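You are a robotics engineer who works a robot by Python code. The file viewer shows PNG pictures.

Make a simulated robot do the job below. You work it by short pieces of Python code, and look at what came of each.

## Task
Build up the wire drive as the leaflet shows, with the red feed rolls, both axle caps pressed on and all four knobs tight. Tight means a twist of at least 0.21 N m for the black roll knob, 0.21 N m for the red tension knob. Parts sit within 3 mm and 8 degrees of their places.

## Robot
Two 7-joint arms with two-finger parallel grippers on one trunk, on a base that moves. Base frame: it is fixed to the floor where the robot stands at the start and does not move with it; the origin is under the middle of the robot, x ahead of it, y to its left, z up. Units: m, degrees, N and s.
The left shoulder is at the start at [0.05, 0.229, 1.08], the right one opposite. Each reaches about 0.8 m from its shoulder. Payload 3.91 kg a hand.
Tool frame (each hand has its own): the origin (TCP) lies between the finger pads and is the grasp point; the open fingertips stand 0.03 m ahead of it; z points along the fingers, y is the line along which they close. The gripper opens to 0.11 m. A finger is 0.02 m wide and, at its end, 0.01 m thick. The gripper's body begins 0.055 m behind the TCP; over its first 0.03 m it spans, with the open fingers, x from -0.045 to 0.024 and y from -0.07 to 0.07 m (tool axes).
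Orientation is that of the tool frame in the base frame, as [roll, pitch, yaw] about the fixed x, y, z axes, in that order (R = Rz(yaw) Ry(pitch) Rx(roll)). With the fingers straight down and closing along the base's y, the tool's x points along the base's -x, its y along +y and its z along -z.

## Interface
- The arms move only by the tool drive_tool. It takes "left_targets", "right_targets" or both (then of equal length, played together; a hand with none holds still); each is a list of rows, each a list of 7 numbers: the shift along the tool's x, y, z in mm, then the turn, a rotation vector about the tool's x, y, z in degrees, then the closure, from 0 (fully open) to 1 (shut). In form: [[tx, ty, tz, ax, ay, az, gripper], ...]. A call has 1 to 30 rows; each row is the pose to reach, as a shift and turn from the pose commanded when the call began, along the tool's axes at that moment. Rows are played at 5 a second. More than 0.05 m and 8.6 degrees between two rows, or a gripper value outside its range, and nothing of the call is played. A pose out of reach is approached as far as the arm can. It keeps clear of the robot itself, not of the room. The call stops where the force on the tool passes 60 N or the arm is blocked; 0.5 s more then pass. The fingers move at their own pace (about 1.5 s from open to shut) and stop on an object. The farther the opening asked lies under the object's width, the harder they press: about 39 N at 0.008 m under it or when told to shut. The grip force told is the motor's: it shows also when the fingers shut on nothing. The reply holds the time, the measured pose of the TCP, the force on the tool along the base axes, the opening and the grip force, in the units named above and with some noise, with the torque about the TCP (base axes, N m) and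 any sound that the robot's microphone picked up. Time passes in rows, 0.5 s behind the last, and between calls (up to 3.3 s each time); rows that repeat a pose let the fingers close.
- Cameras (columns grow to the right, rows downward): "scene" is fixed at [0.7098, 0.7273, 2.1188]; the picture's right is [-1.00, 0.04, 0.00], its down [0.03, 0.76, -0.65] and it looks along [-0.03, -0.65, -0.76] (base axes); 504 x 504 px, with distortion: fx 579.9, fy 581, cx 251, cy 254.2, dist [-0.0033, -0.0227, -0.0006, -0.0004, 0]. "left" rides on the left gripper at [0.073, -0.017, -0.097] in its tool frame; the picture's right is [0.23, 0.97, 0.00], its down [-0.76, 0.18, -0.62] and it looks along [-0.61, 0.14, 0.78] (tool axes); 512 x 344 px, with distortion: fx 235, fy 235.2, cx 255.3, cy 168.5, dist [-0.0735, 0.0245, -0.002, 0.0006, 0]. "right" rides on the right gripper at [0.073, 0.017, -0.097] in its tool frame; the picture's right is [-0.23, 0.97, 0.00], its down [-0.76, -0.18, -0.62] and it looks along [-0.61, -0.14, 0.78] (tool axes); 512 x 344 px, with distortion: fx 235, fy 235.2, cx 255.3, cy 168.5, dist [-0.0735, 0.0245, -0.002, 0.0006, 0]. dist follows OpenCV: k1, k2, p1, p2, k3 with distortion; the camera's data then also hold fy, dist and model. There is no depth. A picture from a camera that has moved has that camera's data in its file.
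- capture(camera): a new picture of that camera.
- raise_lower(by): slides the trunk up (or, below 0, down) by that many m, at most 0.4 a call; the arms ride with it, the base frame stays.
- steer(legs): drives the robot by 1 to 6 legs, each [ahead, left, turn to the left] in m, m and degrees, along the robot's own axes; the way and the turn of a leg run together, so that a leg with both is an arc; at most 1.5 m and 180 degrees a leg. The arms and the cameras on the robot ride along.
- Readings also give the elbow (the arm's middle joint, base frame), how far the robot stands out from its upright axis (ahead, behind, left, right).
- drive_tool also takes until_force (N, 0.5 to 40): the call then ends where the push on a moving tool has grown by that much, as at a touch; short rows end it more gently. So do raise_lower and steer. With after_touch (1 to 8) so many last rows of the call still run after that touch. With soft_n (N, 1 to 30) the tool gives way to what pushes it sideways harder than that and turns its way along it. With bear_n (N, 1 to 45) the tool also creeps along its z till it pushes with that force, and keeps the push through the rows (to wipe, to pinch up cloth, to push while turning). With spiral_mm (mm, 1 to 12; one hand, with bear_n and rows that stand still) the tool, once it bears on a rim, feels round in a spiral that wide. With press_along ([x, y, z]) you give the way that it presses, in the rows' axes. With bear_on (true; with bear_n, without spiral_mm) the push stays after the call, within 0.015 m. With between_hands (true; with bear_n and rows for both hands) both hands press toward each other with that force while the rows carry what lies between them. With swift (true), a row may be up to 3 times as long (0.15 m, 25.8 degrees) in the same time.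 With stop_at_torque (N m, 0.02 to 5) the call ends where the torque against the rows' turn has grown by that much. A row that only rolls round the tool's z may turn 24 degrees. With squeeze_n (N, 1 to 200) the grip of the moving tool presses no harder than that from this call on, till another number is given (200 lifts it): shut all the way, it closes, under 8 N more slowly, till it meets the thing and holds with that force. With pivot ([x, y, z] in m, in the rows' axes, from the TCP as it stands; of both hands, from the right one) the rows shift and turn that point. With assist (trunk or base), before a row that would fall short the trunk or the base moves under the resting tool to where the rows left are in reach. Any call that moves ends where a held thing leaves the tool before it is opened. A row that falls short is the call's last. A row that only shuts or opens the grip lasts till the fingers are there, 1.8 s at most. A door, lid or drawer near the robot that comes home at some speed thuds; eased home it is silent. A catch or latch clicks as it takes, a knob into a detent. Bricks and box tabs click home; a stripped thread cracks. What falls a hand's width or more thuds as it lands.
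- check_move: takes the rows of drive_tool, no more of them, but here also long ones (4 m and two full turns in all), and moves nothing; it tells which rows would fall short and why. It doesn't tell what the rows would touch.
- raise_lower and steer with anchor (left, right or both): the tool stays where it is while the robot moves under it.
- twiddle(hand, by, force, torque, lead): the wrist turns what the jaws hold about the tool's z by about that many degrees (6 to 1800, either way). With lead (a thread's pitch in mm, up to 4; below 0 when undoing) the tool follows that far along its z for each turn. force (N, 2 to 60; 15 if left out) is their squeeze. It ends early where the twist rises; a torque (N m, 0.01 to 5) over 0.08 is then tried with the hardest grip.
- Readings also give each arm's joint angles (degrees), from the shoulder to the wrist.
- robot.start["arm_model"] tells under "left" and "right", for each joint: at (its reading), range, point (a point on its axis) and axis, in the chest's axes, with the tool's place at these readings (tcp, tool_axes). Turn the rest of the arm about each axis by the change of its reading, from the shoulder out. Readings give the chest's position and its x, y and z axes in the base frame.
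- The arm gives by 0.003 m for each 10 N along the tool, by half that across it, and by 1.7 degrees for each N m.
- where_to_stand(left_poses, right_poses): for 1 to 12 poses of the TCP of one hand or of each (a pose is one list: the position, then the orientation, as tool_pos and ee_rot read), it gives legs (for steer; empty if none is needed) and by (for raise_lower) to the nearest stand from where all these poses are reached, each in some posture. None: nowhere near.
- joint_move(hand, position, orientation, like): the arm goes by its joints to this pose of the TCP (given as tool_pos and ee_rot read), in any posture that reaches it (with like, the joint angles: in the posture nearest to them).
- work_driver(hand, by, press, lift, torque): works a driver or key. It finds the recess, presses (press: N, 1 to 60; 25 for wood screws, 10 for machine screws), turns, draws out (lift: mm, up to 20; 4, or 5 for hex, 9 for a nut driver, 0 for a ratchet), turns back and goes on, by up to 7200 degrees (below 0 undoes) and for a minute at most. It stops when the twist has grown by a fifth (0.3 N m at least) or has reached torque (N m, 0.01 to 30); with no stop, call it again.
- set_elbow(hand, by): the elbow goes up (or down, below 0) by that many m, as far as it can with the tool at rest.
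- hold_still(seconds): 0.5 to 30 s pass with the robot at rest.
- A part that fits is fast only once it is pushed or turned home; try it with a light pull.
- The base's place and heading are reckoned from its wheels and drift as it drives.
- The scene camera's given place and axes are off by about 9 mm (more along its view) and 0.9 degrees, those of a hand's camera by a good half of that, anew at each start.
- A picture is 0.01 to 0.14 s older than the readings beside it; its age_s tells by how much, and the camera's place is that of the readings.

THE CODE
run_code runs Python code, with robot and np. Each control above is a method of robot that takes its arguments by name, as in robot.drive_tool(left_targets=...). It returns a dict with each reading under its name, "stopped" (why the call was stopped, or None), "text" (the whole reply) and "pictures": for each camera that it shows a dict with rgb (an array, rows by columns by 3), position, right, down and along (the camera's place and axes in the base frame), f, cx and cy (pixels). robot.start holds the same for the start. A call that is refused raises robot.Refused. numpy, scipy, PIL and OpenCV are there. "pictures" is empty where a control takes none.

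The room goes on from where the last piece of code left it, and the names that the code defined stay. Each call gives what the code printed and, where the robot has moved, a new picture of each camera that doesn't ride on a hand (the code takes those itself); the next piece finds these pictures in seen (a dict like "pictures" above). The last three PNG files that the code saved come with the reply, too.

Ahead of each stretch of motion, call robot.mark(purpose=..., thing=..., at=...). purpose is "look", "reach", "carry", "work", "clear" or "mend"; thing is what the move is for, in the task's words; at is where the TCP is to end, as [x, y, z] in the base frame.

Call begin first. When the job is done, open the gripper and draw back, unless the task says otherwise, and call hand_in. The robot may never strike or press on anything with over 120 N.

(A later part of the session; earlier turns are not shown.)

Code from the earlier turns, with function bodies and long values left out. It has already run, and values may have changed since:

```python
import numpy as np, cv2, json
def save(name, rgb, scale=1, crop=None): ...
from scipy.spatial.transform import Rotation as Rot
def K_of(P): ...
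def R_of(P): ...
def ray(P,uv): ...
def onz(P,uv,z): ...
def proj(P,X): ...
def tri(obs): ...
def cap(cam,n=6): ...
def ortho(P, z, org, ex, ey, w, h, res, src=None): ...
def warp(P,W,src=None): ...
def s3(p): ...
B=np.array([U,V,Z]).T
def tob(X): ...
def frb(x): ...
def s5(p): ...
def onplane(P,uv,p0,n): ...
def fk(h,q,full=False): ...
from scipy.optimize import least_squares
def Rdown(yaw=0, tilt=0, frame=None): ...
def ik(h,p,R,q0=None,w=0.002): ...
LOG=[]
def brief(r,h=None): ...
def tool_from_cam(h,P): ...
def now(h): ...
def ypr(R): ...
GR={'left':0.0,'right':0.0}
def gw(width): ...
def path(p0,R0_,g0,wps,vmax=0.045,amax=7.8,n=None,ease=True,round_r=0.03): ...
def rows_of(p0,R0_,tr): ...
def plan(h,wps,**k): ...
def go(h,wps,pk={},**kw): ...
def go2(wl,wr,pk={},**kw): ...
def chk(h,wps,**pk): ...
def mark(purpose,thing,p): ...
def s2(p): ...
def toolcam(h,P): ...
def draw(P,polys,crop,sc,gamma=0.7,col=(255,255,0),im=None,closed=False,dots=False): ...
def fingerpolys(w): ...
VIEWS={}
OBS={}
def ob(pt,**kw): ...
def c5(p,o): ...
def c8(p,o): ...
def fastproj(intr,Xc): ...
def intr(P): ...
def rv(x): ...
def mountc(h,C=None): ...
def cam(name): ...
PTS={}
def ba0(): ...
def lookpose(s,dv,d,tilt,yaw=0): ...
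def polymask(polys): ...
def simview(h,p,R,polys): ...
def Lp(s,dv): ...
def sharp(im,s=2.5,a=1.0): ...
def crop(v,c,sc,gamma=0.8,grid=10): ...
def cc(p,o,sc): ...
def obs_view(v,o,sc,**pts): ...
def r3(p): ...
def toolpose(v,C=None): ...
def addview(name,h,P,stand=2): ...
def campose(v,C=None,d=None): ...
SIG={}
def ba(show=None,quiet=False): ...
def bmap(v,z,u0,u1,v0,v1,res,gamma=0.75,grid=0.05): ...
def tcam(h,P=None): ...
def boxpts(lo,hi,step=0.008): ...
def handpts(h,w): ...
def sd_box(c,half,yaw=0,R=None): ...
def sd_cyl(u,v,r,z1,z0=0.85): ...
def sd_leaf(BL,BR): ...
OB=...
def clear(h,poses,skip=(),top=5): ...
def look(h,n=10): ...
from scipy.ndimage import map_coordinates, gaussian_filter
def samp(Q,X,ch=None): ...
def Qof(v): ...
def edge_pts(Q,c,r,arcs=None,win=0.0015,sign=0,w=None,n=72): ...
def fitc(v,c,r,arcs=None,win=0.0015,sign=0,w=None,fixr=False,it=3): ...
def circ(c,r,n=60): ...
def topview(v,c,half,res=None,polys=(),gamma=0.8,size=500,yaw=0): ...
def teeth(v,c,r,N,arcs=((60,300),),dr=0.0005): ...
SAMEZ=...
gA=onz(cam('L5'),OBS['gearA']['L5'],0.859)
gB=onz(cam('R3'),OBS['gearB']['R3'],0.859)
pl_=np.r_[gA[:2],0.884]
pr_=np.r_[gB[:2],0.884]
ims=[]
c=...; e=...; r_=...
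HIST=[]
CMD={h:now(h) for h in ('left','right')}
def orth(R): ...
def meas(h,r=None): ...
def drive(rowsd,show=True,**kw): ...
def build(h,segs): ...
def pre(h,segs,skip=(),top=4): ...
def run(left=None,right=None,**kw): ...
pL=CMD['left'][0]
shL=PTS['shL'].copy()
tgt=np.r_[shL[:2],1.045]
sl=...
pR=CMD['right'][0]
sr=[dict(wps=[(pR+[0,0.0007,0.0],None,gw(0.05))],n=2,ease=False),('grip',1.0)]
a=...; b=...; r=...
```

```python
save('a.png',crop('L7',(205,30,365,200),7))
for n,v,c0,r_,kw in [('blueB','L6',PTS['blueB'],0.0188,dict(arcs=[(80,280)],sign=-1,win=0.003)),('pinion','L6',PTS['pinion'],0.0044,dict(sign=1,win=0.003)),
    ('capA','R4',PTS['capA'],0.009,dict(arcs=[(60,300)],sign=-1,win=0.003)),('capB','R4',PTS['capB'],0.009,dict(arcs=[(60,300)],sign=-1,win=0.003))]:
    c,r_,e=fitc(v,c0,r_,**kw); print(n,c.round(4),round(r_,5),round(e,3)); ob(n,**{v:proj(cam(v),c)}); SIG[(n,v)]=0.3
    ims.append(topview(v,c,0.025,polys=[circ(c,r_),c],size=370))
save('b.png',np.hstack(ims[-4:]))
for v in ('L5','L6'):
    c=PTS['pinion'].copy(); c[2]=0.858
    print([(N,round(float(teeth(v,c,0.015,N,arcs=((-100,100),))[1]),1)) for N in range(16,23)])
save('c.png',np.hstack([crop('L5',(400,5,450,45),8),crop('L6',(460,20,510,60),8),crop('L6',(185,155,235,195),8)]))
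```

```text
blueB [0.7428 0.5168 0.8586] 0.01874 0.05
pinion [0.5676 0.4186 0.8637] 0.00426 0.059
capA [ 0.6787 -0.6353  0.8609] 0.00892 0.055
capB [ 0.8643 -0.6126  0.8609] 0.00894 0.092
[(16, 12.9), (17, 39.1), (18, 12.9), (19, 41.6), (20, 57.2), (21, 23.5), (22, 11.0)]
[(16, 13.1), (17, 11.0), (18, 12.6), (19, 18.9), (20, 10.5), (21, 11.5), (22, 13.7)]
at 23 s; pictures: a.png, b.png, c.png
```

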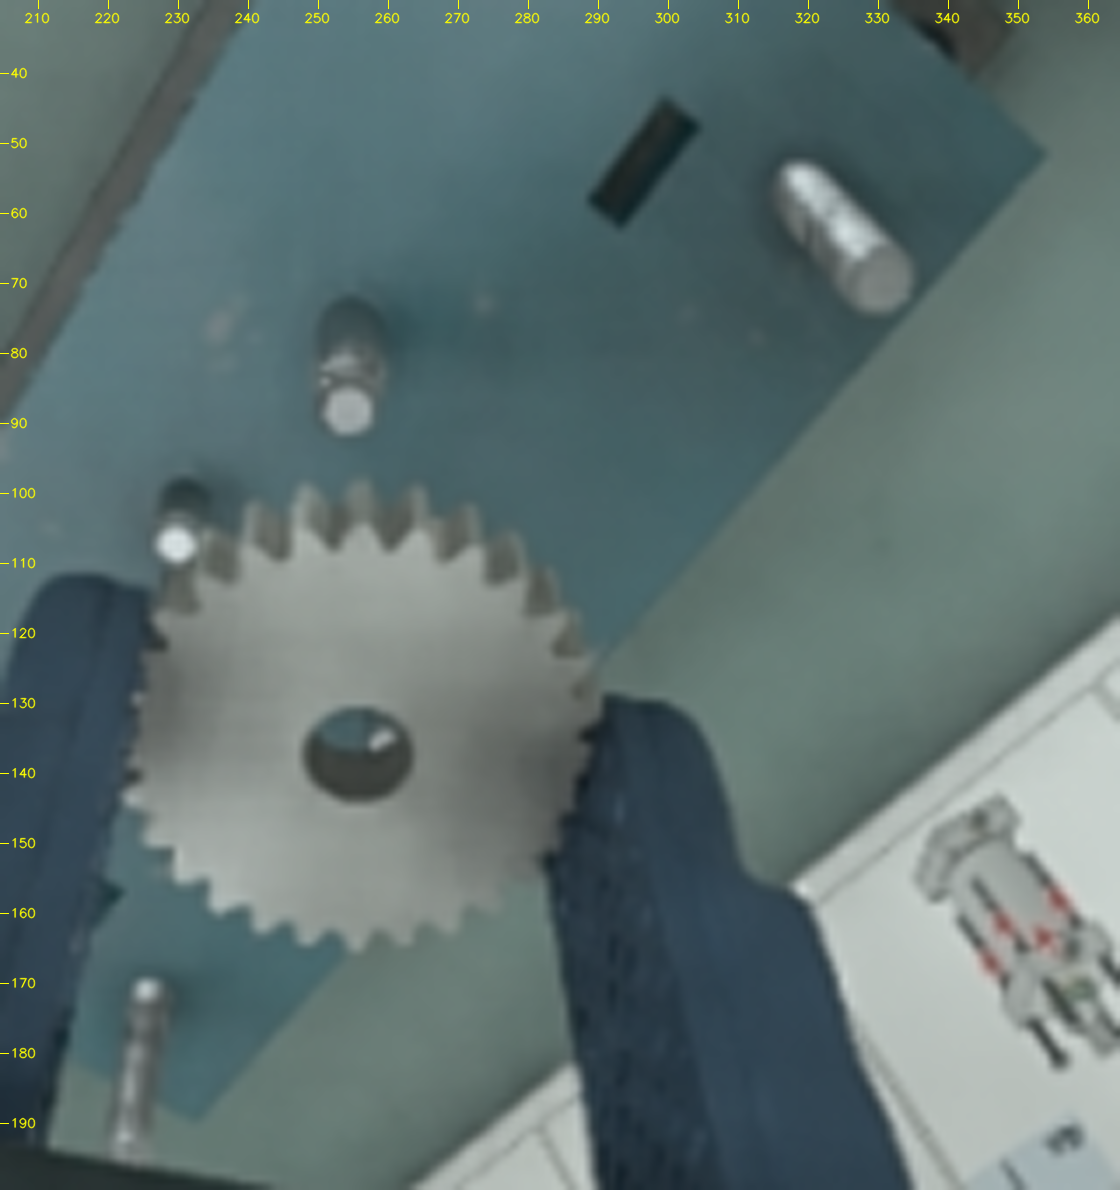

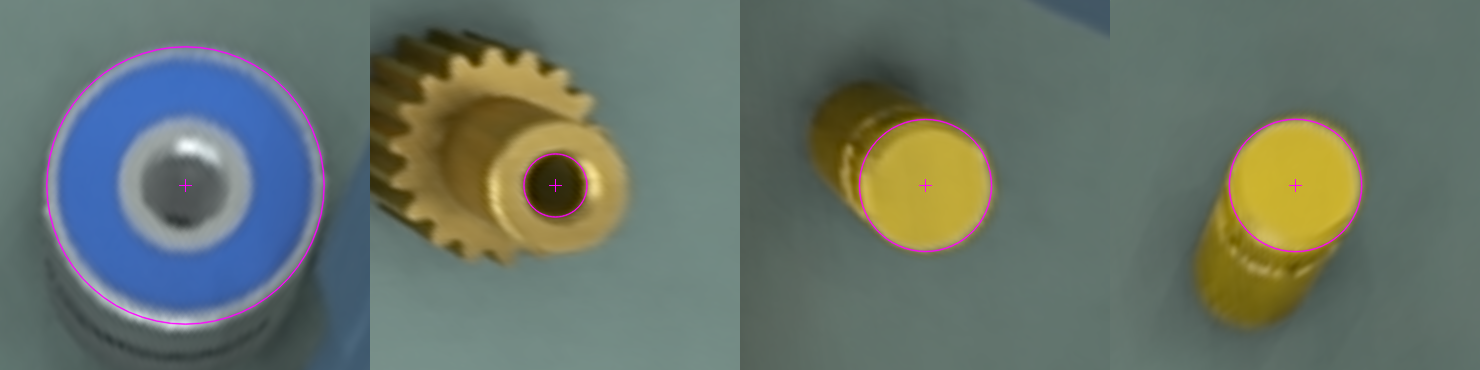

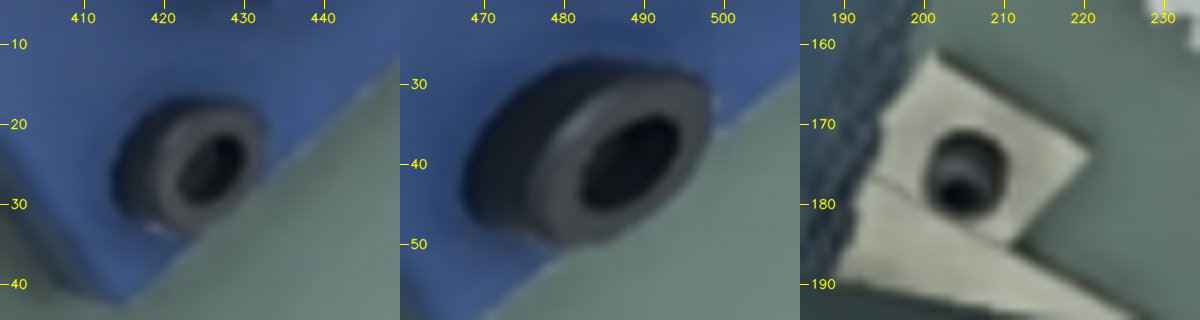

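```python
def fitrect(v,c,yaw,hu,hv,sign=1,win=0.0012,fix=False,sides=(0,1,2,3),fixyaw=False,inset=0.0008,w=None):
    """horizontal rectangle; hu half size along local u, hv along local v. sign: +1 brighter outside"""
    Q=Qof(v); x=np.array([c[0],c[1],np.radians(yaw),hu,hv]); z=c[2]; x0=x.copy()
    for it in range(3):
        Rz=rv([0,0,x[2]]); P_=[];N_=[];S_=[]
        for s in sides:
            ax=s//2; sg=1 if s%2==0 else -1; L=x[4-ax]-inset
            for t in np.linspace(-L,L,max(3,int(L/0.0004))):
                p=np.zeros(3); p[ax]=sg*x[3+ax]; p[1-ax]=t; n=np.zeros(3); n[ax]=sg
                P_.append(Rz@p+[x[0],x[1],z]); N_.append(Rz@n); S_.append((ax,sg))
        P_=np.array(P_);N_=np.array(N_);S_=np.array(S_); wn=win if it==0 else min(win,0.0008)
        t=np.linspace(-wn-0.0005,wn+0.0005,51); I=samp(Q,P_[:,None]+t[None,:,None]*N_[:,None])
        G=np.gradient(gaussian_filter(I,(0,1.5,0)),axis=1); g=G@np.array(w,float) if w is not None else (G.sum(-1)*sign if sign else np.linalg.norm(G,axis=-1))
        i=np.where((np.abs(t)<=wn)[None],g,-1e9).argmax(1); k=np.arange(len(P_)); y0,y1,y2=g[k,i-1],g[k,i],g[k,i+1]; den=y0-2*y1+y2
        off=np.where(den<-1e-9,0.5*(y0-y2)/np.minimum(den,-1e-9),0).clip(-1,1); E=P_+(t[i]+off*(t[1]-t[0]))[:,None]*N_
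        wt=np.sqrt(np.clip(y1/max(np.median(y1),1e-6),0,1))
        def f(y):
            L=(E-[y[0],y[1],z])@rv([0,0,y[2]]); d=L[k,S_[:,0]]*S_[:,1]-y[3+S_[:,0]]
            return np.r_[d*wt*1000,(y[3:]-x0[3:])*(1e5 if fix else 30),(y[2]-x0[2])*(1e3 if fixyaw else 0.1),(y[:2]-x0[:2])*10]
        s=least_squares(f,x,loss='cauchy',f_scale=0.2,x_scale=[.001,.001,.05,.001,.001]); x=s.x
    return np.array([x[0],x[1],z]),np.degrees(x[2]),x[3],x[4],float(np.median(np.abs(s.fun)))
def rect(c,yaw,hu,hv):
    return np.array([[hu,hv,0],[hu,-hv,0],[-hu,-hv,0],[-hu,hv,0],[hu,hv,0]])@rv([0,0,np.radians(yaw)]).T+c
PINR=dict(shL=0.003,shR=0.003,pin=0.0026,pvL=0.0026,pvR=0.0026,stL=0.0036,stR=0.0036)
def platefit(v,names,px=None,sig=0.3,shift=np.zeros(3),size=250,add=True,win=0.0012):
    out=[]
    for n in names:
        c0=PTS[n]+shift if px is None or n not in px else onz(cam(v),px[n],PTS[n][2])
        if n.startswith('slot'):
            c,yw,hu,hv,e=fitrect(v,c0,-0.6,0.003,0.008,win=win); pl=[rect(c,yw,hu,hv)]; inf='yaw %.1f %.2f %.2f'%(yw,hu*1e3,hv*1e3)
        else:
            c,r_,e=fitc(v,c0,PINR[n],sign=-1,win=win*0.8,arcs=[(50,310)] if n[:2] in('st','sh') else None); pl=[circ(c,r_)]; inf='r %.2f'%(r_*1e3)
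        print(' ',v,n,c.round(4),'d',((c-PTS[n])*1000).round(1)[:2],inf,'e %.2f'%e)
        if add: ob(n,**{v:proj(cam(v),c)}); SIG[(n,v)]=sig
        out.append(topview(v,c,0.012,polys=pl,size=size))
    return np.hstack(out)
o=(205,30)
im=platefit('L7',['shL','pin','stL','slotL'],dict(shL=cc((349,411),o,7),pin=cc((177,543),o,7),stL=cc((880,280),o,7),slotL=cc((643,163),o,7)),size=350); save('a.png',im)
obs_view('L7',o,7,pcBL=(1047,153),pcBR=(196,1121)); obs_view('L7',(0,0),3,redcyl=(476,294),rackR=(1329,77),airBL=(1249,230))
obs_view('R2',(230,0),9,pcBL=(1393,672),pcBR=(355,1057),pcFR=(170,621),pcFL=(1338,136)); obs_view('R1',(230,20),9,pcBL=(1380,666),pcBR=(383,1020),pcFR=(210,621),pcFL=(1329,175))
obs_view('L7',(0,0),3,pcFR=(505,470))
obs_view('S0',(310,150),14,pcBL=(158,730),pcFL=(577,922),pcFR=(1070,318),pcBR=(677,146))
for n in ('pcBL','pcBR','pcFR','pcFL'):
    for k in OBS[n]: SIG[(n,k)]=0.8
    SAMEZ.append((n,'slotC'))
obs_view('L5',(400,5),8,airscr=(211,171)); obs_view('L6',(460,20),8,airscr=(630-400,163))
obs_view('L5',(175,95),9,tabC1=(336,281),tabC2=(477,382)); obs_view('L6',(185,155),8,tabC1=(934-800,50),tabC2=(1093-800,153))
SAMEZ.append(('tabC1','tabC2'))
VSIG=np.array([0.001]*3+[np.radians(0.2)]*3)
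ba(show=['gearA','gearB','pinion','capA','blueB','leafBR','shL','shR','pin','stL','slotL','slotC','pcBL','pcBR','pcFL','pcFR','tabC1'])
for k,v in VIEWS.items():
    if v['h']!='scene' and v['d'].any(): print(k,(v['d'][:3]*1000).round(1),np.degrees(v['d'][3:]).round(2))
```

```text
L7 shL [ 0.634  -0.1974  0.9434] d [0.1 1.5] r 2.95 e 0.04
  L7 pin [ 0.6275 -0.2337  0.9249] d [-0.2  1.2] r 2.54 e 0.03
  L7 stL [ 0.6736 -0.1459  0.9548] d [-1.   1.3] r 3.98 e 0.17
  L7 slotL [ 0.6542 -0.156   0.9094] d [-0.3  0.9] yaw -0.7 3.31 8.30 e 0.03
rms 0.44 max 3.2
scene [ 28.4 -11.2 -12.4] [ 0.27 -0.48  0.83] +- [5.1 2.8 4.8] [0.17 0.17 0.11]
left [ 2.8 -1.  -9.9] [ 0.41  0.16 -0.72] +- [0.6 0.6 0.5] [0.22 0.17 0.1 ]
right [ 1.  -3.7  4.9] [ 0.02 -0.49 -0.4 ] +- [0.5 0.5 0.5] [0.17 0.16 0.11]
odo [ 0.0051  0.0021 -0.0131] [ 0.0006  0.0002 -0.0017] [0.0095]
pinion [0.5687 0.4188 0.8638] [0.9 1.  1.2] 
slotL [ 0.6547 -0.1561  0.9085] [0.8 0.7 1.2] 
leafBR [0.8205 0.3769 0.8522] [1.3 1.3 1.3] 
shL [ 0.6344 -0.1982  0.9424] [0.7 0.7 1.4] 
shR [ 0.6332 -0.2703  0.9424] [1.  0.9 1.4] 
pin [ 0.6279 -0.2344  0.9244] [0.8 0.8 1.5] 
stL [ 0.6745 -0.1461  0.9535] [0.9 0.7 1.4] 
slotC [ 0.6538 -0.2344  0.9084] [1.  0.9 1.2] 
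capA [ 0.6781 -0.6365  0.8595] [0.9 1.2 1.4] 
gearA [0.6772 0.4766 0.8563] [0.9 1.  1.6] 
gearB [ 0.7576 -0.6258  0.8563] [0.7 1.2 1.6] 
blueB [0.7444 0.5164 0.858 ] [1.2 0.8 1.2] 
pcBL [ 0.7001 -0.1225  0.9084] [1.  0.9 1.2] 
pcBR [ 0.6978 -0.3465  0.9085] [1.3 1.3 1.2] 
pcFR [ 0.5977 -0.3448  0.9084] [1.1 1.2 1.2] 
pcFL [ 0.6006 -0.1222  0.9084] [1.1 1.1 1.2] 
tabC1 [0.6614 0.4311 0.8458] [1.  2.  2.9] 
L0 [ 0.3 -0.2  0.3] [-0.04 -0.11 -0.02]
R0 [-0.  -0.   0.4] [ 0.02 -0.08  0.  ]
L1 [-0.4 -0.8  0.4] [-0.15  0.01  0.05]
R1 [-0.1  0.4 -0.7] [-0.04  0.05 -0.01]
L2 [-0.1 -0.7  0.4] [ 0.04 -0.03 -0.02]
R2 [-0.1  0.2  0.2] [0.05 0.01 0.05]
L3 [ 0.3 -0.  -1.2] [-0.05  0.01 -0.09]
L4 [-2.1 -0.   0.1] [0.09 0.02 0.02]
L5 [-0.1  1.1 -0.6] [ 0.1  -0.02  0.02]
R3 [ 0.2  0.5 -0.5] [ 0.03 -0.04 -0.04]
L6 [ 0.7 -0.2  0.3] [ 0.02 -0.05 -0.05]
R4 [ 0.1 -0.2 -0.1] [-0.01  0.04  0.04]
L7 [-0.2 -0.3  1.3] [ 0.09 -0.02  0.13]
at 23 s; pictures: a.png
```

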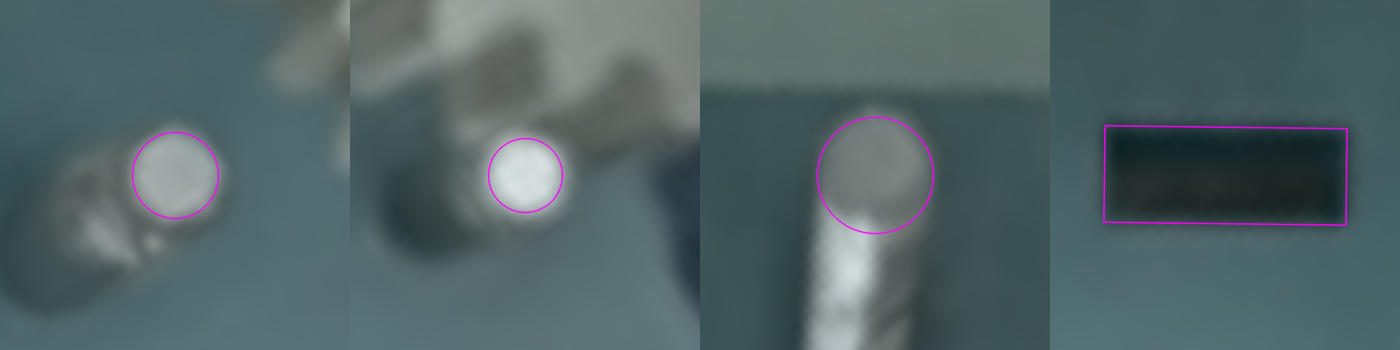

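```python
def vpose(v):
    v=VIEWS[v]; p,R=toolpose(v); return p+v['d'][:3],rv(v['d'][3:])@R
def intool(v,X):
    p,R=vpose(v); return R.T@(np.array(X)-p)
p,R=vpose('L7'); c=onz(cam('L7'),cc((358,755),(205,30),7),p[2]-0.026); c,r_,e=fitc('L7',c,0.005,sign=1); held=intool('L7',c); print('held',held*1000,r_,e)
p,R=vpose('R5'); c=onz(cam('R5'),cc((456,262),(150,80),4),p[2]-0.026); c,r_,e=fitc('R5',c,0.005,sign=1); heldR=intool('R5',c); print('heldR',heldR*1000,r_,e)
Rg=Rdown(-70); shL=PTS['shL']
tgt=np.r_[shL[:2],0.9404]-Rg@held
mark('carry','white gear',tgt)
r=run([dict(wps=[(tgt+[0,0,0.04],Rg,None),(tgt+[0,0,0.016],None,None)],vmax=0.03),dict(wps=[(tgt,None,None)],vmax=0.006,ease=False)])
a=look('left'); save('a.png',crop(a,(150,0,450,220),5,grid=20))
```

```text
held [-3.77422457e-01  2.13109413e-02  2.60005175e+01] 0.005146954689814692 0.04637289637390848
heldR [-0.6752169  -0.28258032 25.99766657] 0.0052676041902202176 0.04010550072074863
t 25.1 rows 7 stopped: None
   left [ 0.633  -0.1967  0.967 ] ypr -70.12 0.05 0.41 err [-1.2  1.2  0.6] [ 0.09 -0.41 -0.12] F [-0.1 -0.6 -0.4] T [-0.04  0.02 -0.01] w 0.0418 ff 25.3 q [ 84  18 -89 107  84 -91  29]
view L8
at 25 s; pictures: scene, a.png
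```

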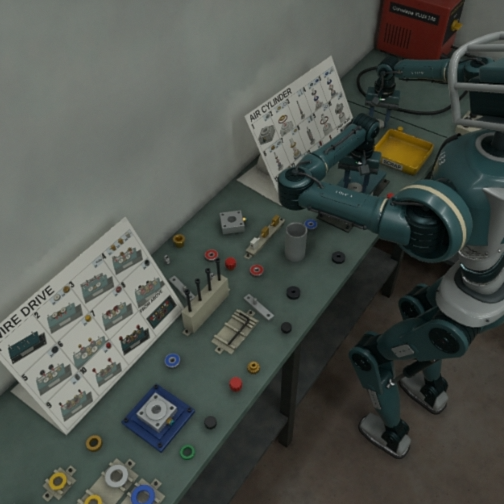

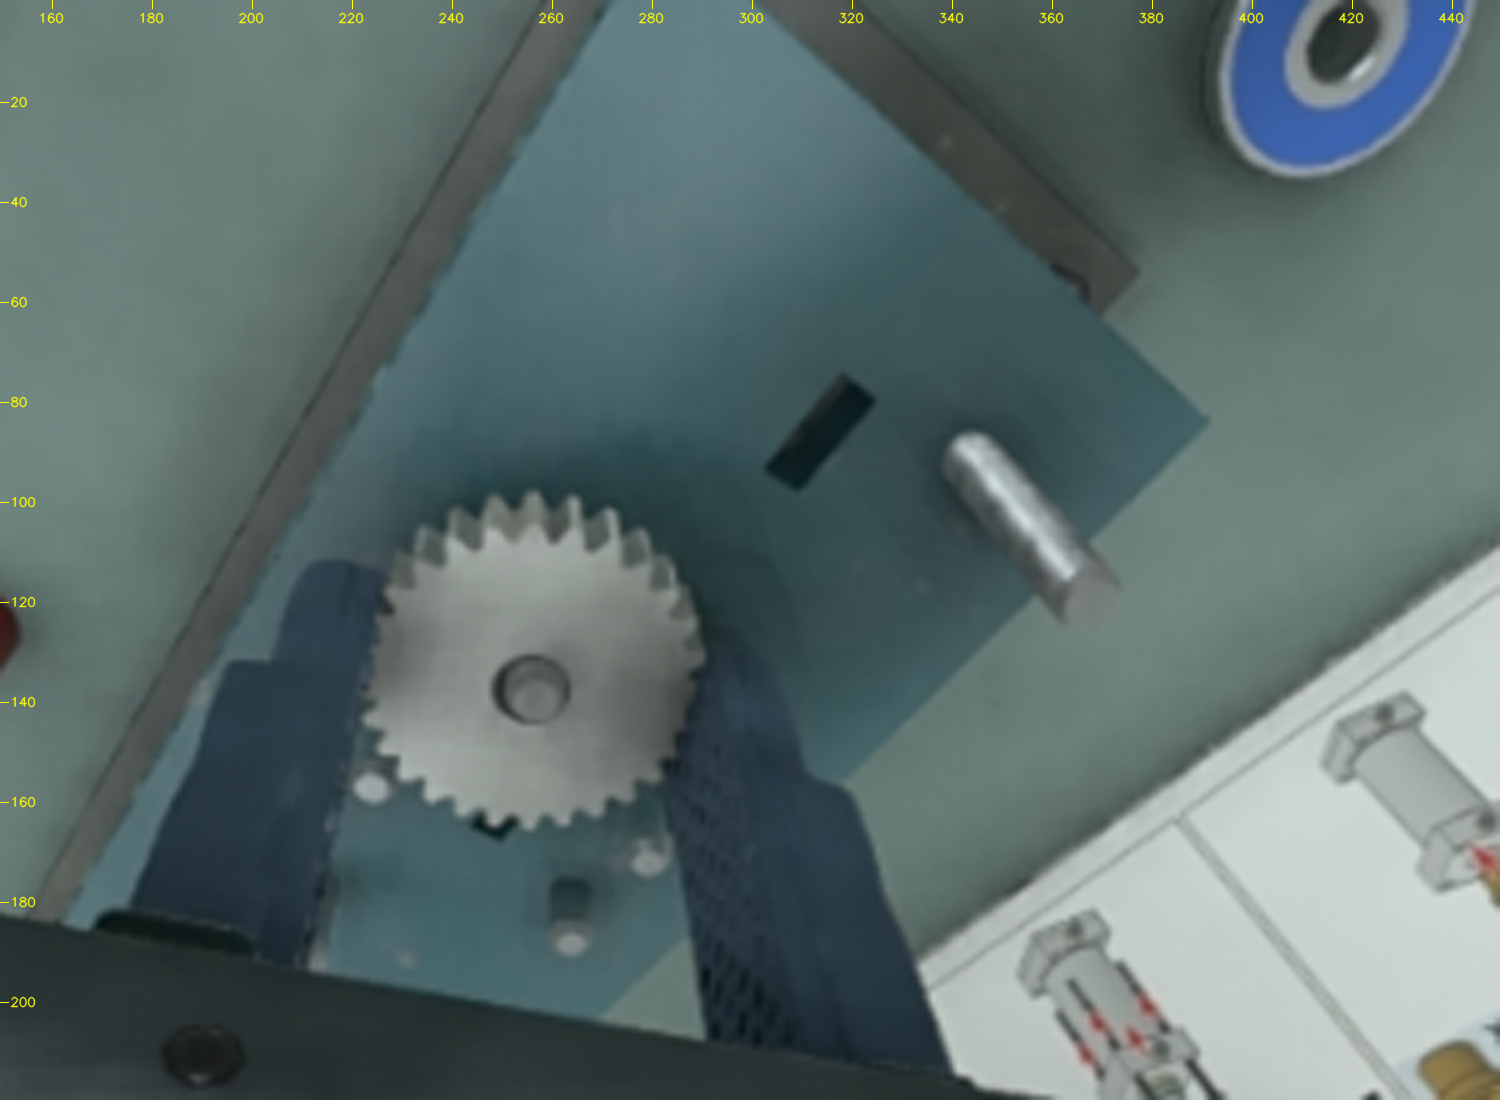

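```python
o=(150,0)
im=platefit('L8',['shL','pin','pvL','pvR','stL','slotL'],dict(shL=cc((540,697),o,5),pin=cc((371,788),o,5),pvL=cc((646,862),o,5),pvR=cc((570,942),o,5),stL=cc((1089,600),o,5),slotL=cc((820,432),o,5)))
obs_view('L8',o,5,pcBL=(1211,421),baseBL=(1140,271),lfA1=(1180,816)); obs_view('L7',(0,0),3,baseBL=(1047,101),lfA1=(1086,383))
c,r_,e=fitc('L8',PTS['blueA'],0.0188,arcs=[(90,270)],sign=-1,win=0.003); print(c,r_,e); ob('blueA',L8=proj(cam('L8'),c))
SIG[('stL','L8')]=0.6; SIG[('stL','L7')]=0.5; SIG[('shL','L8')]=0.5
save('a.png',im)
ba(show=['shL','shR','pin','pvL','stL','slotL','baseBL','blueA'],quiet=True)
v='L8'; print(VIEWS[v]['d'][:3]*1000,np.degrees(VIEWS[v]['d'][3:]))
p,R=vpose(v); c,r_,e=fitc(v,p+R@held,0.005,sign=1); print(intool(v,c)*1000,r_,'gear - shaft',(c-PTS['shL'])*1000)
save('b.png',topview(v,c,0.012,polys=[circ(c,r_),circ(PTS['shL'],0.003)],size=500))
```

```text
L8 shL [ 0.6335 -0.1965  0.9424] d [-0.9  1.7] r 3.78 e 0.10
  L8 pin [ 0.628  -0.2337  0.9244] d [0.1 0.7] r 2.60 e 0.07
  L8 pvL [ 0.6748 -0.2233  0.9219] d [0.8 0.3] r 2.68 e 0.06
  L8 pvR [ 0.6746 -0.2456  0.9219] d [ 0.6 -0.1] r 2.49 e 0.02
  L8 stL [ 0.677  -0.146   0.9535] d [2.4 0.1] r 3.20 e 0.20
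  L8 slotL [ 0.655  -0.1556  0.9085] d [0.2 0.6] yaw -0.4 3.37 8.31 e 0.03
[ 0.7018703  -0.06910184  0.85805185] 0.018679819769839 0.04986210540475204
rms 0.47 max 3.1
scene [ 28.3 -11.2 -12.4] [ 0.28 -0.49  0.84] +- [5.  2.8 4.8] [0.17 0.17 0.11]
left [ 2.8 -1.  -9.8] [ 0.39  0.18 -0.72] +- [0.6 0.5 0.5] [0.21 0.17 0.1 ]
right [ 1.  -3.7  4.9] [ 0.03 -0.49 -0.39] +- [0.5 0.5 0.5] [0.17 0.16 0.11]
blueA [ 0.7015 -0.0698  0.8582] [0.9 0.8 1.1] 
slotL [ 0.6547 -0.156   0.9085] [0.7 0.6 1.1] 
shL [ 0.6343 -0.1979  0.9417] [0.7 0.7 1.4] {'L8': [0.3, 1.4]}
shR [ 0.6335 -0.2701  0.9417] [0.9 0.9 1.4] 
pin [ 0.628  -0.2341  0.9242] [0.6 0.8 1.2] 
pvL [ 0.6742 -0.2233  0.9223] [0.8 0.7 1.1] 
stL [ 0.6746 -0.1462  0.9552] [0.9 0.7 1.4] {'L7': [0.4, 1.1]}
baseBL [ 0.7033 -0.11    0.8549] [2.7 0.9 5.8] 
[-0.04992405 -0.52919594 -0.35727003] [ 0.00199539 -0.00258257  0.07107922]
[-0.40303     0.1348781  26.00136662] 0.00523232383514432 gear - shaft [-0.88641368  0.46881133 -1.04462804]
at 25 s; pictures: a.png, b.png
```

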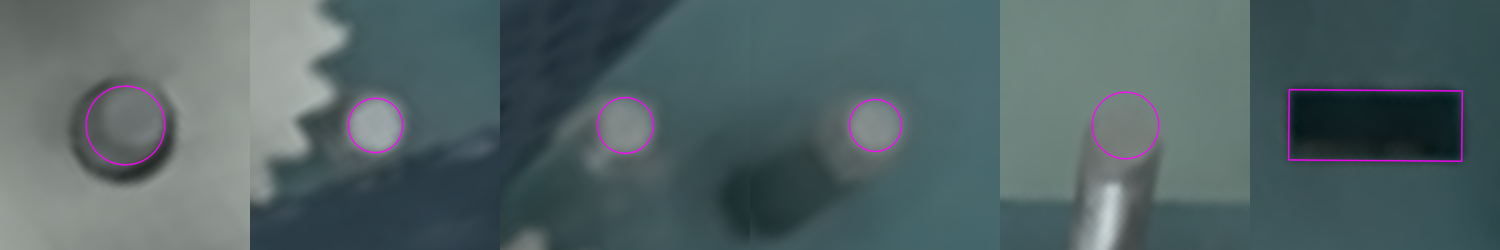

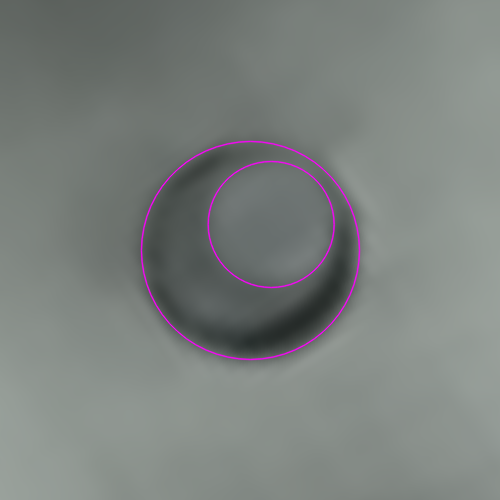

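```python
del OBS['shL']['L8']
def down(h,dxy,z_end,z_slow=None,force=5,v1=0.004,v2=0.0012,dyaw=0,**kw):
    """from the commanded pose: shift sideways, then straight down to z_end (commanded), ending at a touch"""
    p,R=CMD[h]; R2=rv([0,0,np.radians(dyaw)])@R; p1=p+np.r_[dxy,0]; segs=[]
    z_slow=z_end+0.006 if z_slow is None else z_slow
    if np.linalg.norm(dxy)>0.0002 or abs(dyaw)>0.2: p1[2]-=0.001; segs.append(dict(wps=[(p1,R2,None)],n=1,ease=False))
    if p1[2]-z_slow>0.0005: segs.append(dict(wps=[(np.r_[p1[:2],z_slow],R2,None)],vmax=v1,ease=False))
    segs.append(dict(wps=[(np.r_[p1[:2],z_end],R2,None)],vmax=v2,ease=False))
    return run(**{h:segs},until_force=force,**kw)
mark('carry','white gear',[0.6343,-0.198,0.9424])
r=down('left',[0.0009,-0.0006],0.9390,z_slow=0.946)
a=look('left'); save('a.png',crop(a,(150,40,450,220),5,grid=20))
```

```text
t 27.5 rows 12 stopped: stopped in row 9 (left hand): the force on the tool changed by as much as was asked; the commanded pose now lies on the row's line, as far along as the tool got
   left [ 0.6332 -0.1966  0.946 ] ypr -70.23 -0.17 0.26 err [-1.5  1.3  7. ] [ 0.21 -0.03 -0.18] F [-1.3  0.  -0.2] T [ 0.02  0.01 -0.02] w 0.0418 ff 25.9 q [ 82  18 -90 106  82 -90  29]
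view L9
at 28 s; pictures: scene, a.png
```

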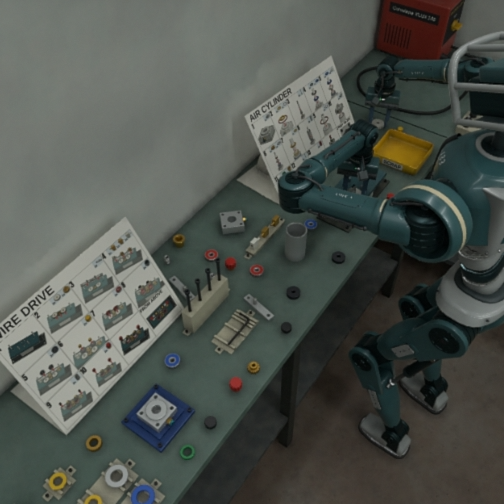

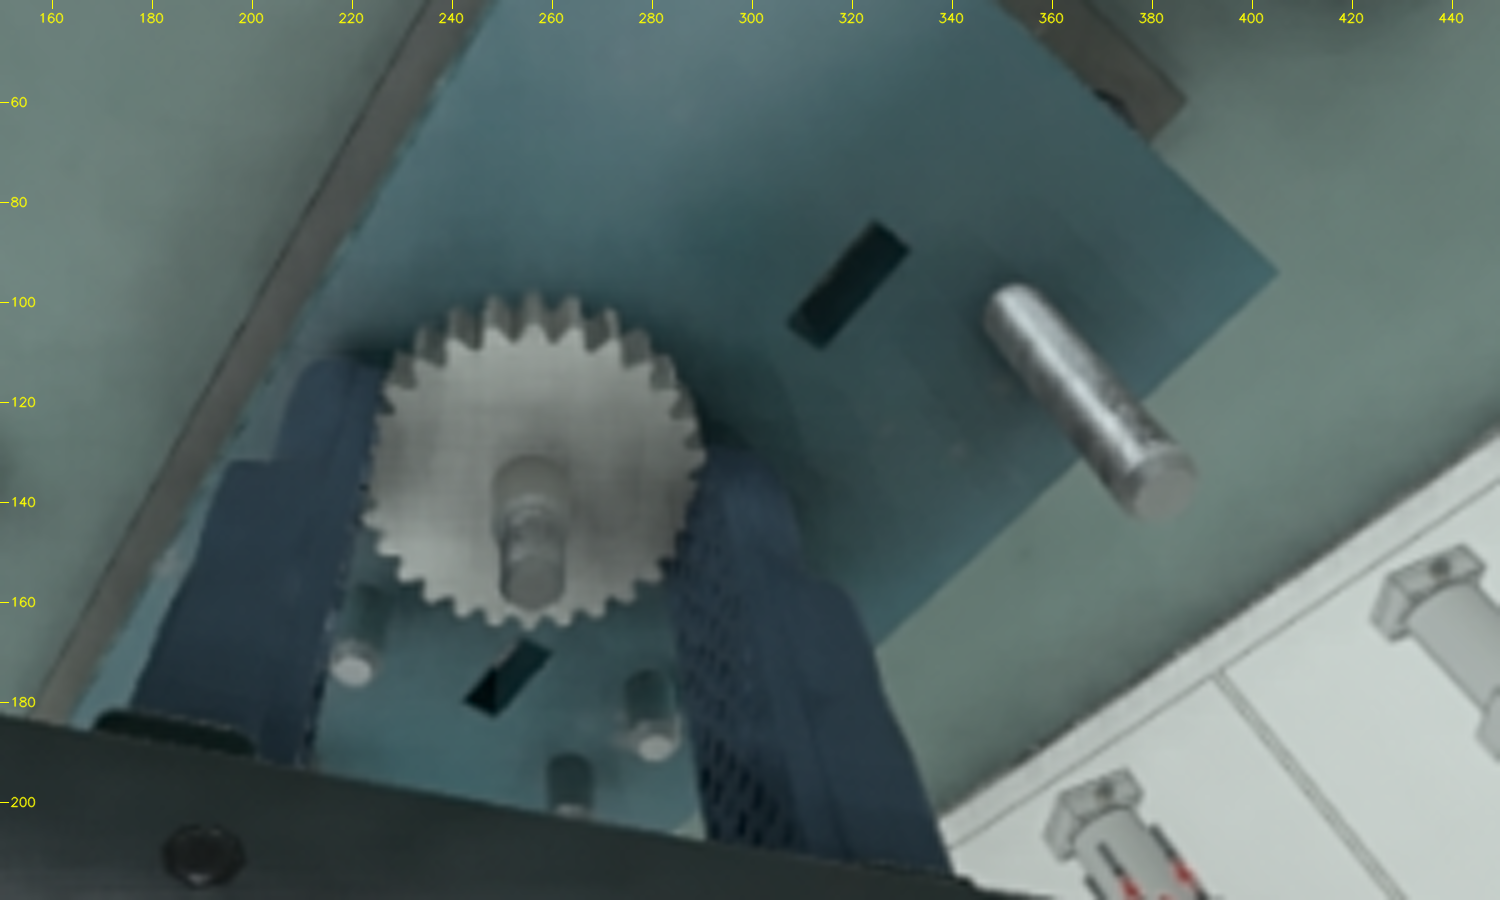

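```python
o=(150,40)
im=platefit('L9',['pin','pvL','slotC','stL','slotL'],dict(pin=cc((352,670),o,5),pvL=cc((655,745),o,5),slotC=cc((508,677),o,5),stL=cc((1161,490),o,5),slotL=cc((849,285),o,5)),size=300)
obs_view('L9',o,5,pcBL=(1280,271),baseBL=(1187,100),lfA1=(1215,673),shL=(531,585)); SIG[('stL','L9')]=0.5
save('a.png',im)
ba(show=['shL','shR','pin','pvL','stL','slotL','baseBL','blueA'],quiet=True)
v='L9'; print(VIEWS[v]['d'][:3]*1000,np.degrees(VIEWS[v]['d'][3:]),vpose(v)[0])
p,R=vpose(v)
def gearpoly(c,ph,ro=0.0225,ri=0.0193,N=28):
    a=np.radians(ph+360/N*np.repeat(np.arange(N+1),4)+np.tile([-0.33,-0.1,0.1,0.33],N+1)*360/N); r_=np.tile([ri,ro,ro,ri],N+1)
    return np.array(c)+np.c_[r_*np.cos(a),r_*np.sin(a),0*a]
ims=[]
for zt in (0.9165,0.9195):
    c=onz(cam(v),proj(cam(v),p+R@held),zt); ph,_=teeth(v,c,0.0215,28,arcs=((120,240),)); print(zt,c-PTS['shL'],ph)
    im=draw(cam(v),[gearpoly(c,ph)],(215,90,300,170),9); im=draw(cam(v),[gearpoly(np.r_[c[:2],PTS['slotL'][2]],ph)[:]],(215,90,300,170),9,im=im,col=(255,0,255)); ims.append(im)
save('b.png',np.hstack(ims))
```

```text
L9 pin [ 0.6274 -0.2335  0.9242] d [-0.6  0.7] r 2.55 e 0.05
  L9 pvL [ 0.6735 -0.2229  0.9223] d [-0.7  0.5] r 2.49 e 0.05
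  L9 slotC [ 0.6532 -0.2333  0.9085] d [-0.7  1. ] yaw -1.3 3.23 8.33 e 0.06
  L9 stL [ 0.6737 -0.1456  0.9552] d [-0.9  0.6] r 2.88 e 0.08
  L9 slotL [ 0.6541 -0.1555  0.9085] d [-0.6  0.5] yaw -0.8 3.32 8.35 e 0.02
rms 0.45 max 3.2
scene [ 28.6 -11.1 -12.7] [ 0.28 -0.48  0.84] +- [5.  2.8 4.7] [0.17 0.17 0.11]
left [ 2.8 -1.  -9.9] [ 0.42  0.19 -0.72] +- [0.6 0.5 0.5] [0.2  0.16 0.1 ]
right [ 1.  -3.7  4.9] [ 0.04 -0.49 -0.39] +- [0.5 0.5 0.5] [0.17 0.16 0.11]
blueA [ 0.7014 -0.0697  0.8581] [0.9 0.7 1.1] 
slotL [ 0.6547 -0.1559  0.9083] [0.6 0.5 1. ] 
shL [ 0.6344 -0.1979  0.9414] [0.6 0.6 1.2] 
shR [ 0.6335 -0.2701  0.9414] [0.9 0.8 1.3] 
pin [ 0.6279 -0.2341  0.9242] [0.6 0.7 1.1] 
pvL [ 0.6741 -0.2233  0.9223] [0.7 0.7 1. ] 
stL [ 0.6746 -0.1461  0.955 ] [0.9 0.6 1.2] {'L7': [0.4, 1.0]}
baseBL [ 0.7036 -0.1099  0.8537] [2.2 0.8 4.4] 
[ 0.37982629 -0.41012117  0.35060855] [ 0.09408005 -0.00277327  0.10317303] [ 0.63355612 -0.19703683  0.94631712]
0.9165 [ 0.00068426 -0.0011904  -0.02485386] 7.346718990664545
0.9195 [-0.00030233  0.0002746  -0.02185386] 7.365174440338757
at 28 s; pictures: a.png, b.png
```

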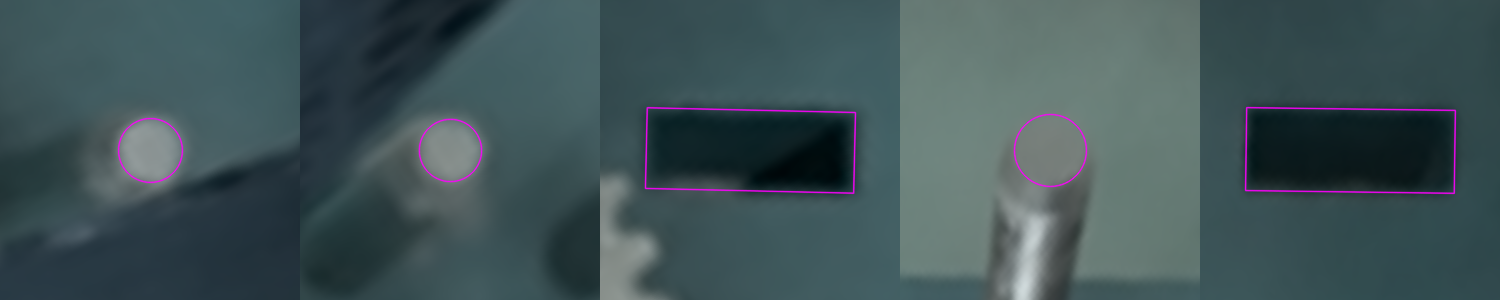

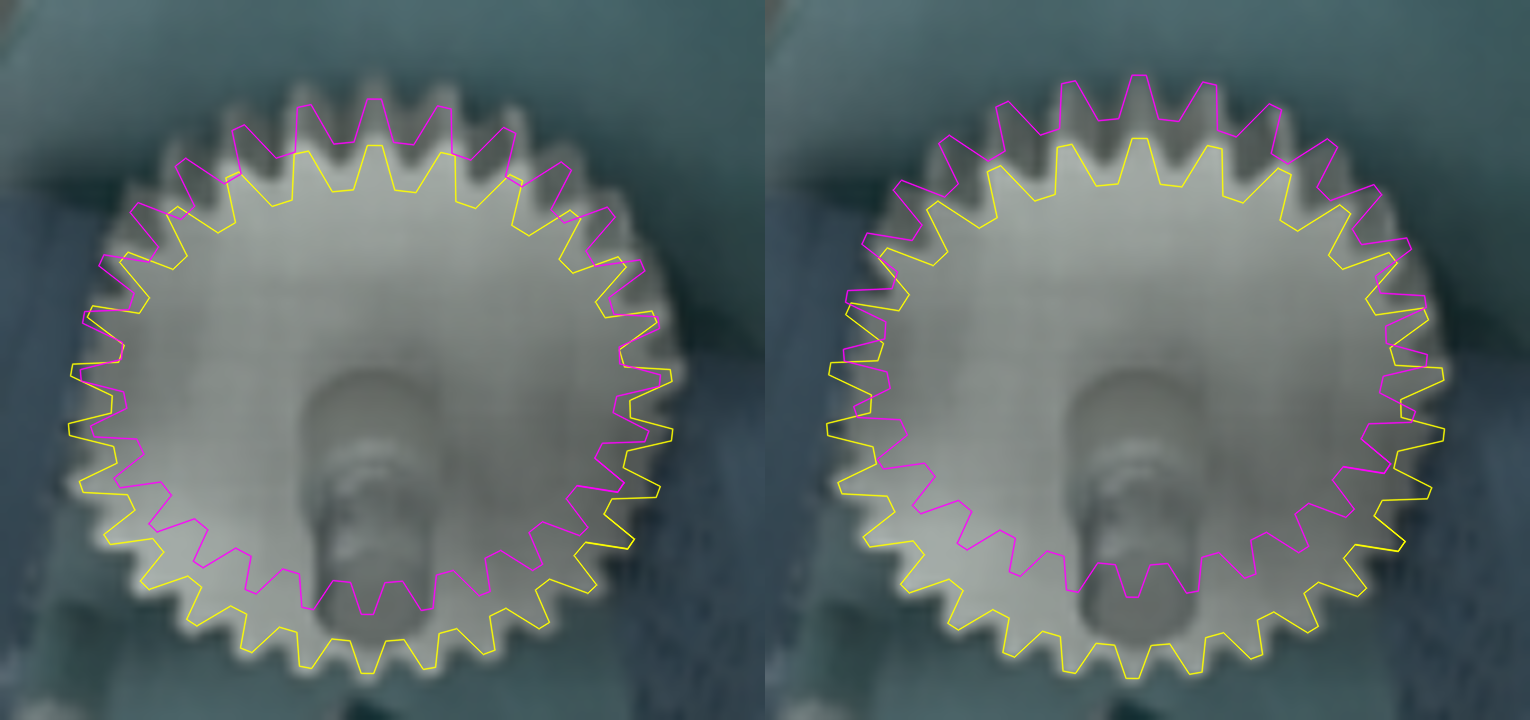

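```python
ZT=0.847
c=np.r_[PTS['pinion'][:2],0.8565]
ims=[topview(v,c,0.022,polys=[circ(c,0.0165),c],size=700,gamma=0.6) for v in ('L5','L6')]
save('a.png',np.hstack(ims))
print(PTS['pinion'])
p,R=vpose('R5'); c=p+R@heldR; phB,amp=teeth('R5',c,0.0215,28,arcs=((115,245),)); print('gearB phase',phB,amp,'at yaw',ypr(R))
```

```text
[0.56876142 0.4188936  0.86384883]
gearB phase 0.9815500160204901 39.719846411616665 at yaw [-70.03  -0.1    0.32]
at 28 s; pictures: a.png
```

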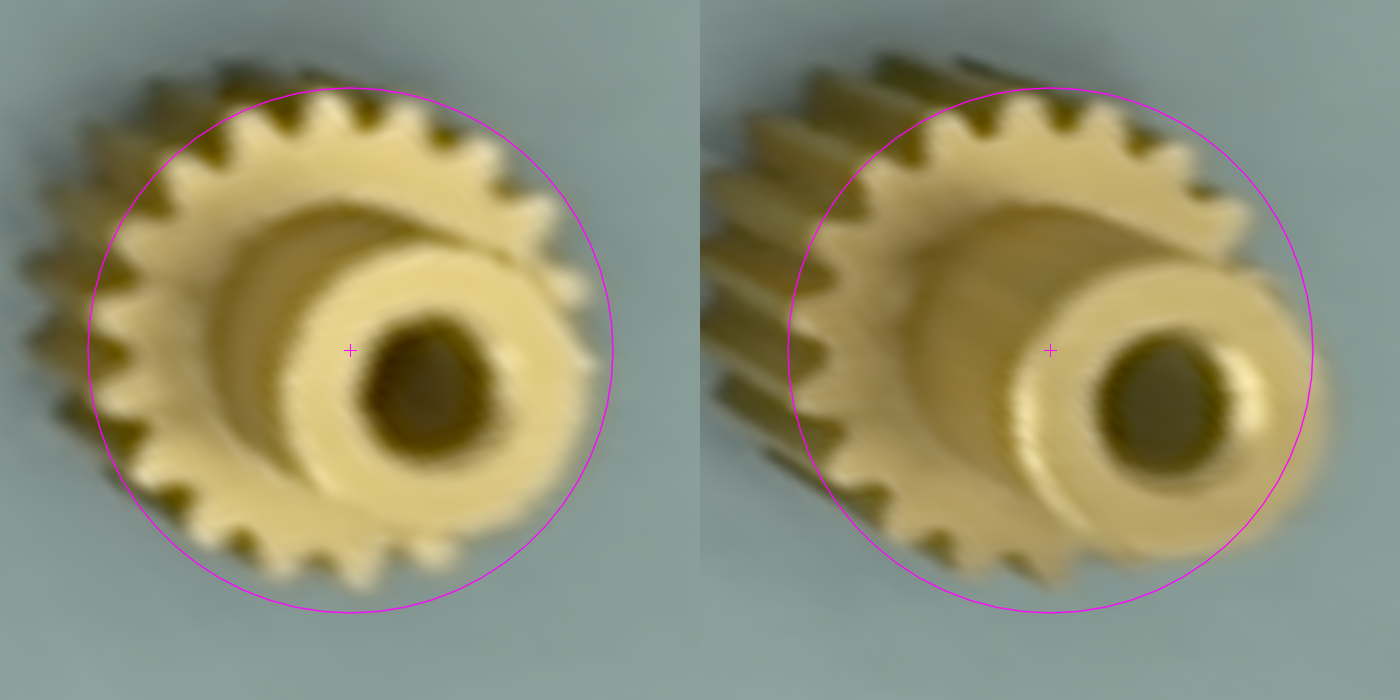

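```python
ZP=0.9083
OB['gearA']=sd_cyl(*PTS['shL'][:2],0.023,0.9185); OB['plate']=sd_box([0.649,-0.2345,ZP-0.03],[0.05,0.112,0.03],-0.7)
for n,r_ in (('shL',.005),('shR',.005),('pin',.004),('pvL',.004),('pvR',.004),('stL',.004),('stR',.004)): OB[n]=sd_cyl(*PTS[n][:2],r_,PTS[n][2])
OB['rkB']=sd_cyl(.572,.487,.015,.884); OB['rkA']=sd_cyl(.8056,.192,.015,.884)
pL=CMD['left'][0]; hp=np.r_[PTS['pinion'][:2],0.925]
sl=[('grip',gw(0.054)),[(pL+[0,0,0.085],None,None),(np.array([0.60,0.05,1.04]),None,gw(0.05)),(np.r_[hp[:2],1.0]+[0,-0.02,0],Rdown(-75),gw(0.04)),(hp,None,None)]]
pR=CMD['right'][0]; Rg=Rdown(-83.9); tR=np.r_[PTS['shR'][:2],0.974]-Rg@heldR; tR[2]=1.0
sr=[('wait',2),dict(wps=[(pR+[0,0,0.11],None,None),(np.array([0.66,-0.42,1.03]),Rdown(-80),None),(tR+[0,0,0.03],Rg,None),(tR,None,None)],vmax=0.035)]
if pre('left',sl,skip=('gearA','plate')) and pre('right',sr,skip=('gearB',)):
    tl=build('left',sl); tr=build('right',sr); print([round(float(a[0][1]-b[0][1]),2) for a,b in zip(tl,tr)])
    mark('carry','white gear',tR)
    r=run(sl,sr)
    a=look('left'); b=look('right')
    save('a.png',crop(a,(100,0,420,200),4,grid=20)); save('b.png',crop(b,(100,0,420,220),4,grid=20))
```

```text
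left 20 rows; every row is in reach ; clearance: pin 21.2f, shL 21.4f, stL 23.7f, pvL 25.0f
right 19 rows; right hand would fall short: row 16, 17, 18, 19 (row 16: the arm would meet the other arm; short by 0.026 m and 1.0 degrees; the last pose is in reach with the trunk moved by -0.1 m; with assist the robot looks for a place from which the rows are in reach) ; clearance: shR 28.6f, stR 47.6f, leafA 48.7b, tray 49.0f
at 28 s; pictures: scene
```

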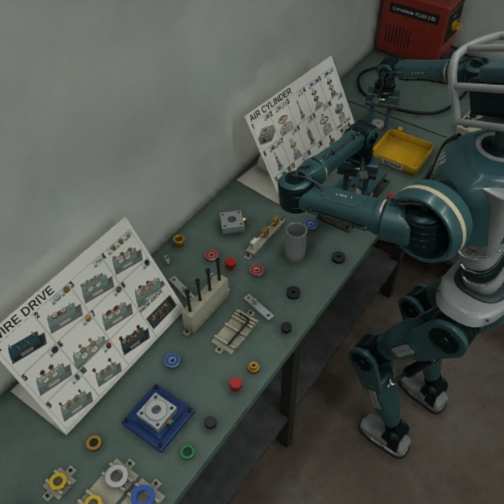

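```python
def pre2(left=None,right=None,skip=(),top=4):
    trs={h:build(h,s) for h,s in (('left',left),('right',right)) if s is not None}
    n=max(len(t) for t in trs.values())
    rows={h+'_targets':rows_of(*CMD[h],t+[t[-1]]*(n-len(t))) for h,t in trs.items()}
    t=robot.check_move(**rows)['text'] if n<=30 else 'too many rows'
    print(n,'rows;',t)
    for h,tr in trs.items():
        dense=list(tr)+[((a[0]+b[0])/2,orth(a[1]+b[1]),(a[2]+b[2])/2) for a,b in zip(tr[:-1],tr[1:])]
        print('  ',h,len(tr),clear(h,dense,skip,top))
    if len(trs)==2:
        tl,tr=[t+[t[-1]]*(n-len(t)) for t in (trs['left'],trs['right'])]; print('   min hand distance',min(np.linalg.norm(a[0]-b[0]) for a,b in zip(tl,tr)).round(3))
    return 'every row' in t
if pre2(sl,sr,skip=('gearA','gearB','plate')):
    mark('carry','white gear',tR)
    r=run(sl,sr)
    a=look('left'); b=look('right')
    save('a.png',crop(a,(100,0,420,200),4,grid=20)); save('b.png',crop(b,(100,0,420,220),4,grid=20))
```

```text
20 rows; every row is in reach
   left 20 pin 21.2f, shL 21.4f, stL 23.7f, pvL 25.0f
   right 19 shR 28.6f, stR 47.6f, leafA 48.7b, tray 49.0f
   min hand distance 0.45
t 32.2 rows 20 stopped: None
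   left [0.572  0.4203 0.9225] ypr -74.92 0.09 -0.31 err [ 3.2  1.4 -2.5] [-0.17  0.28  0.08] F [-0.2 -0.2  1. ] T [-0.03  0.   -0.01] w 0.0405 ff 0.1 q [ 82 116 -99 103  90 -74 -78]
   right [ 0.6326 -0.2722  0.9973] ypr -83.52 -0.00 -0.19 err [-1.1 -2.8 -2.7] [-0.02  0.19  0.38] F [-0.7  0.8  0.2] T [ 0.03 -0.    0.  ] w 0.0417 ff 26.1 q [ 101   28 -102  111  -83   81  -25]
view L10
view R6
at 32 s; pictures: scene, a.png, b.png
```

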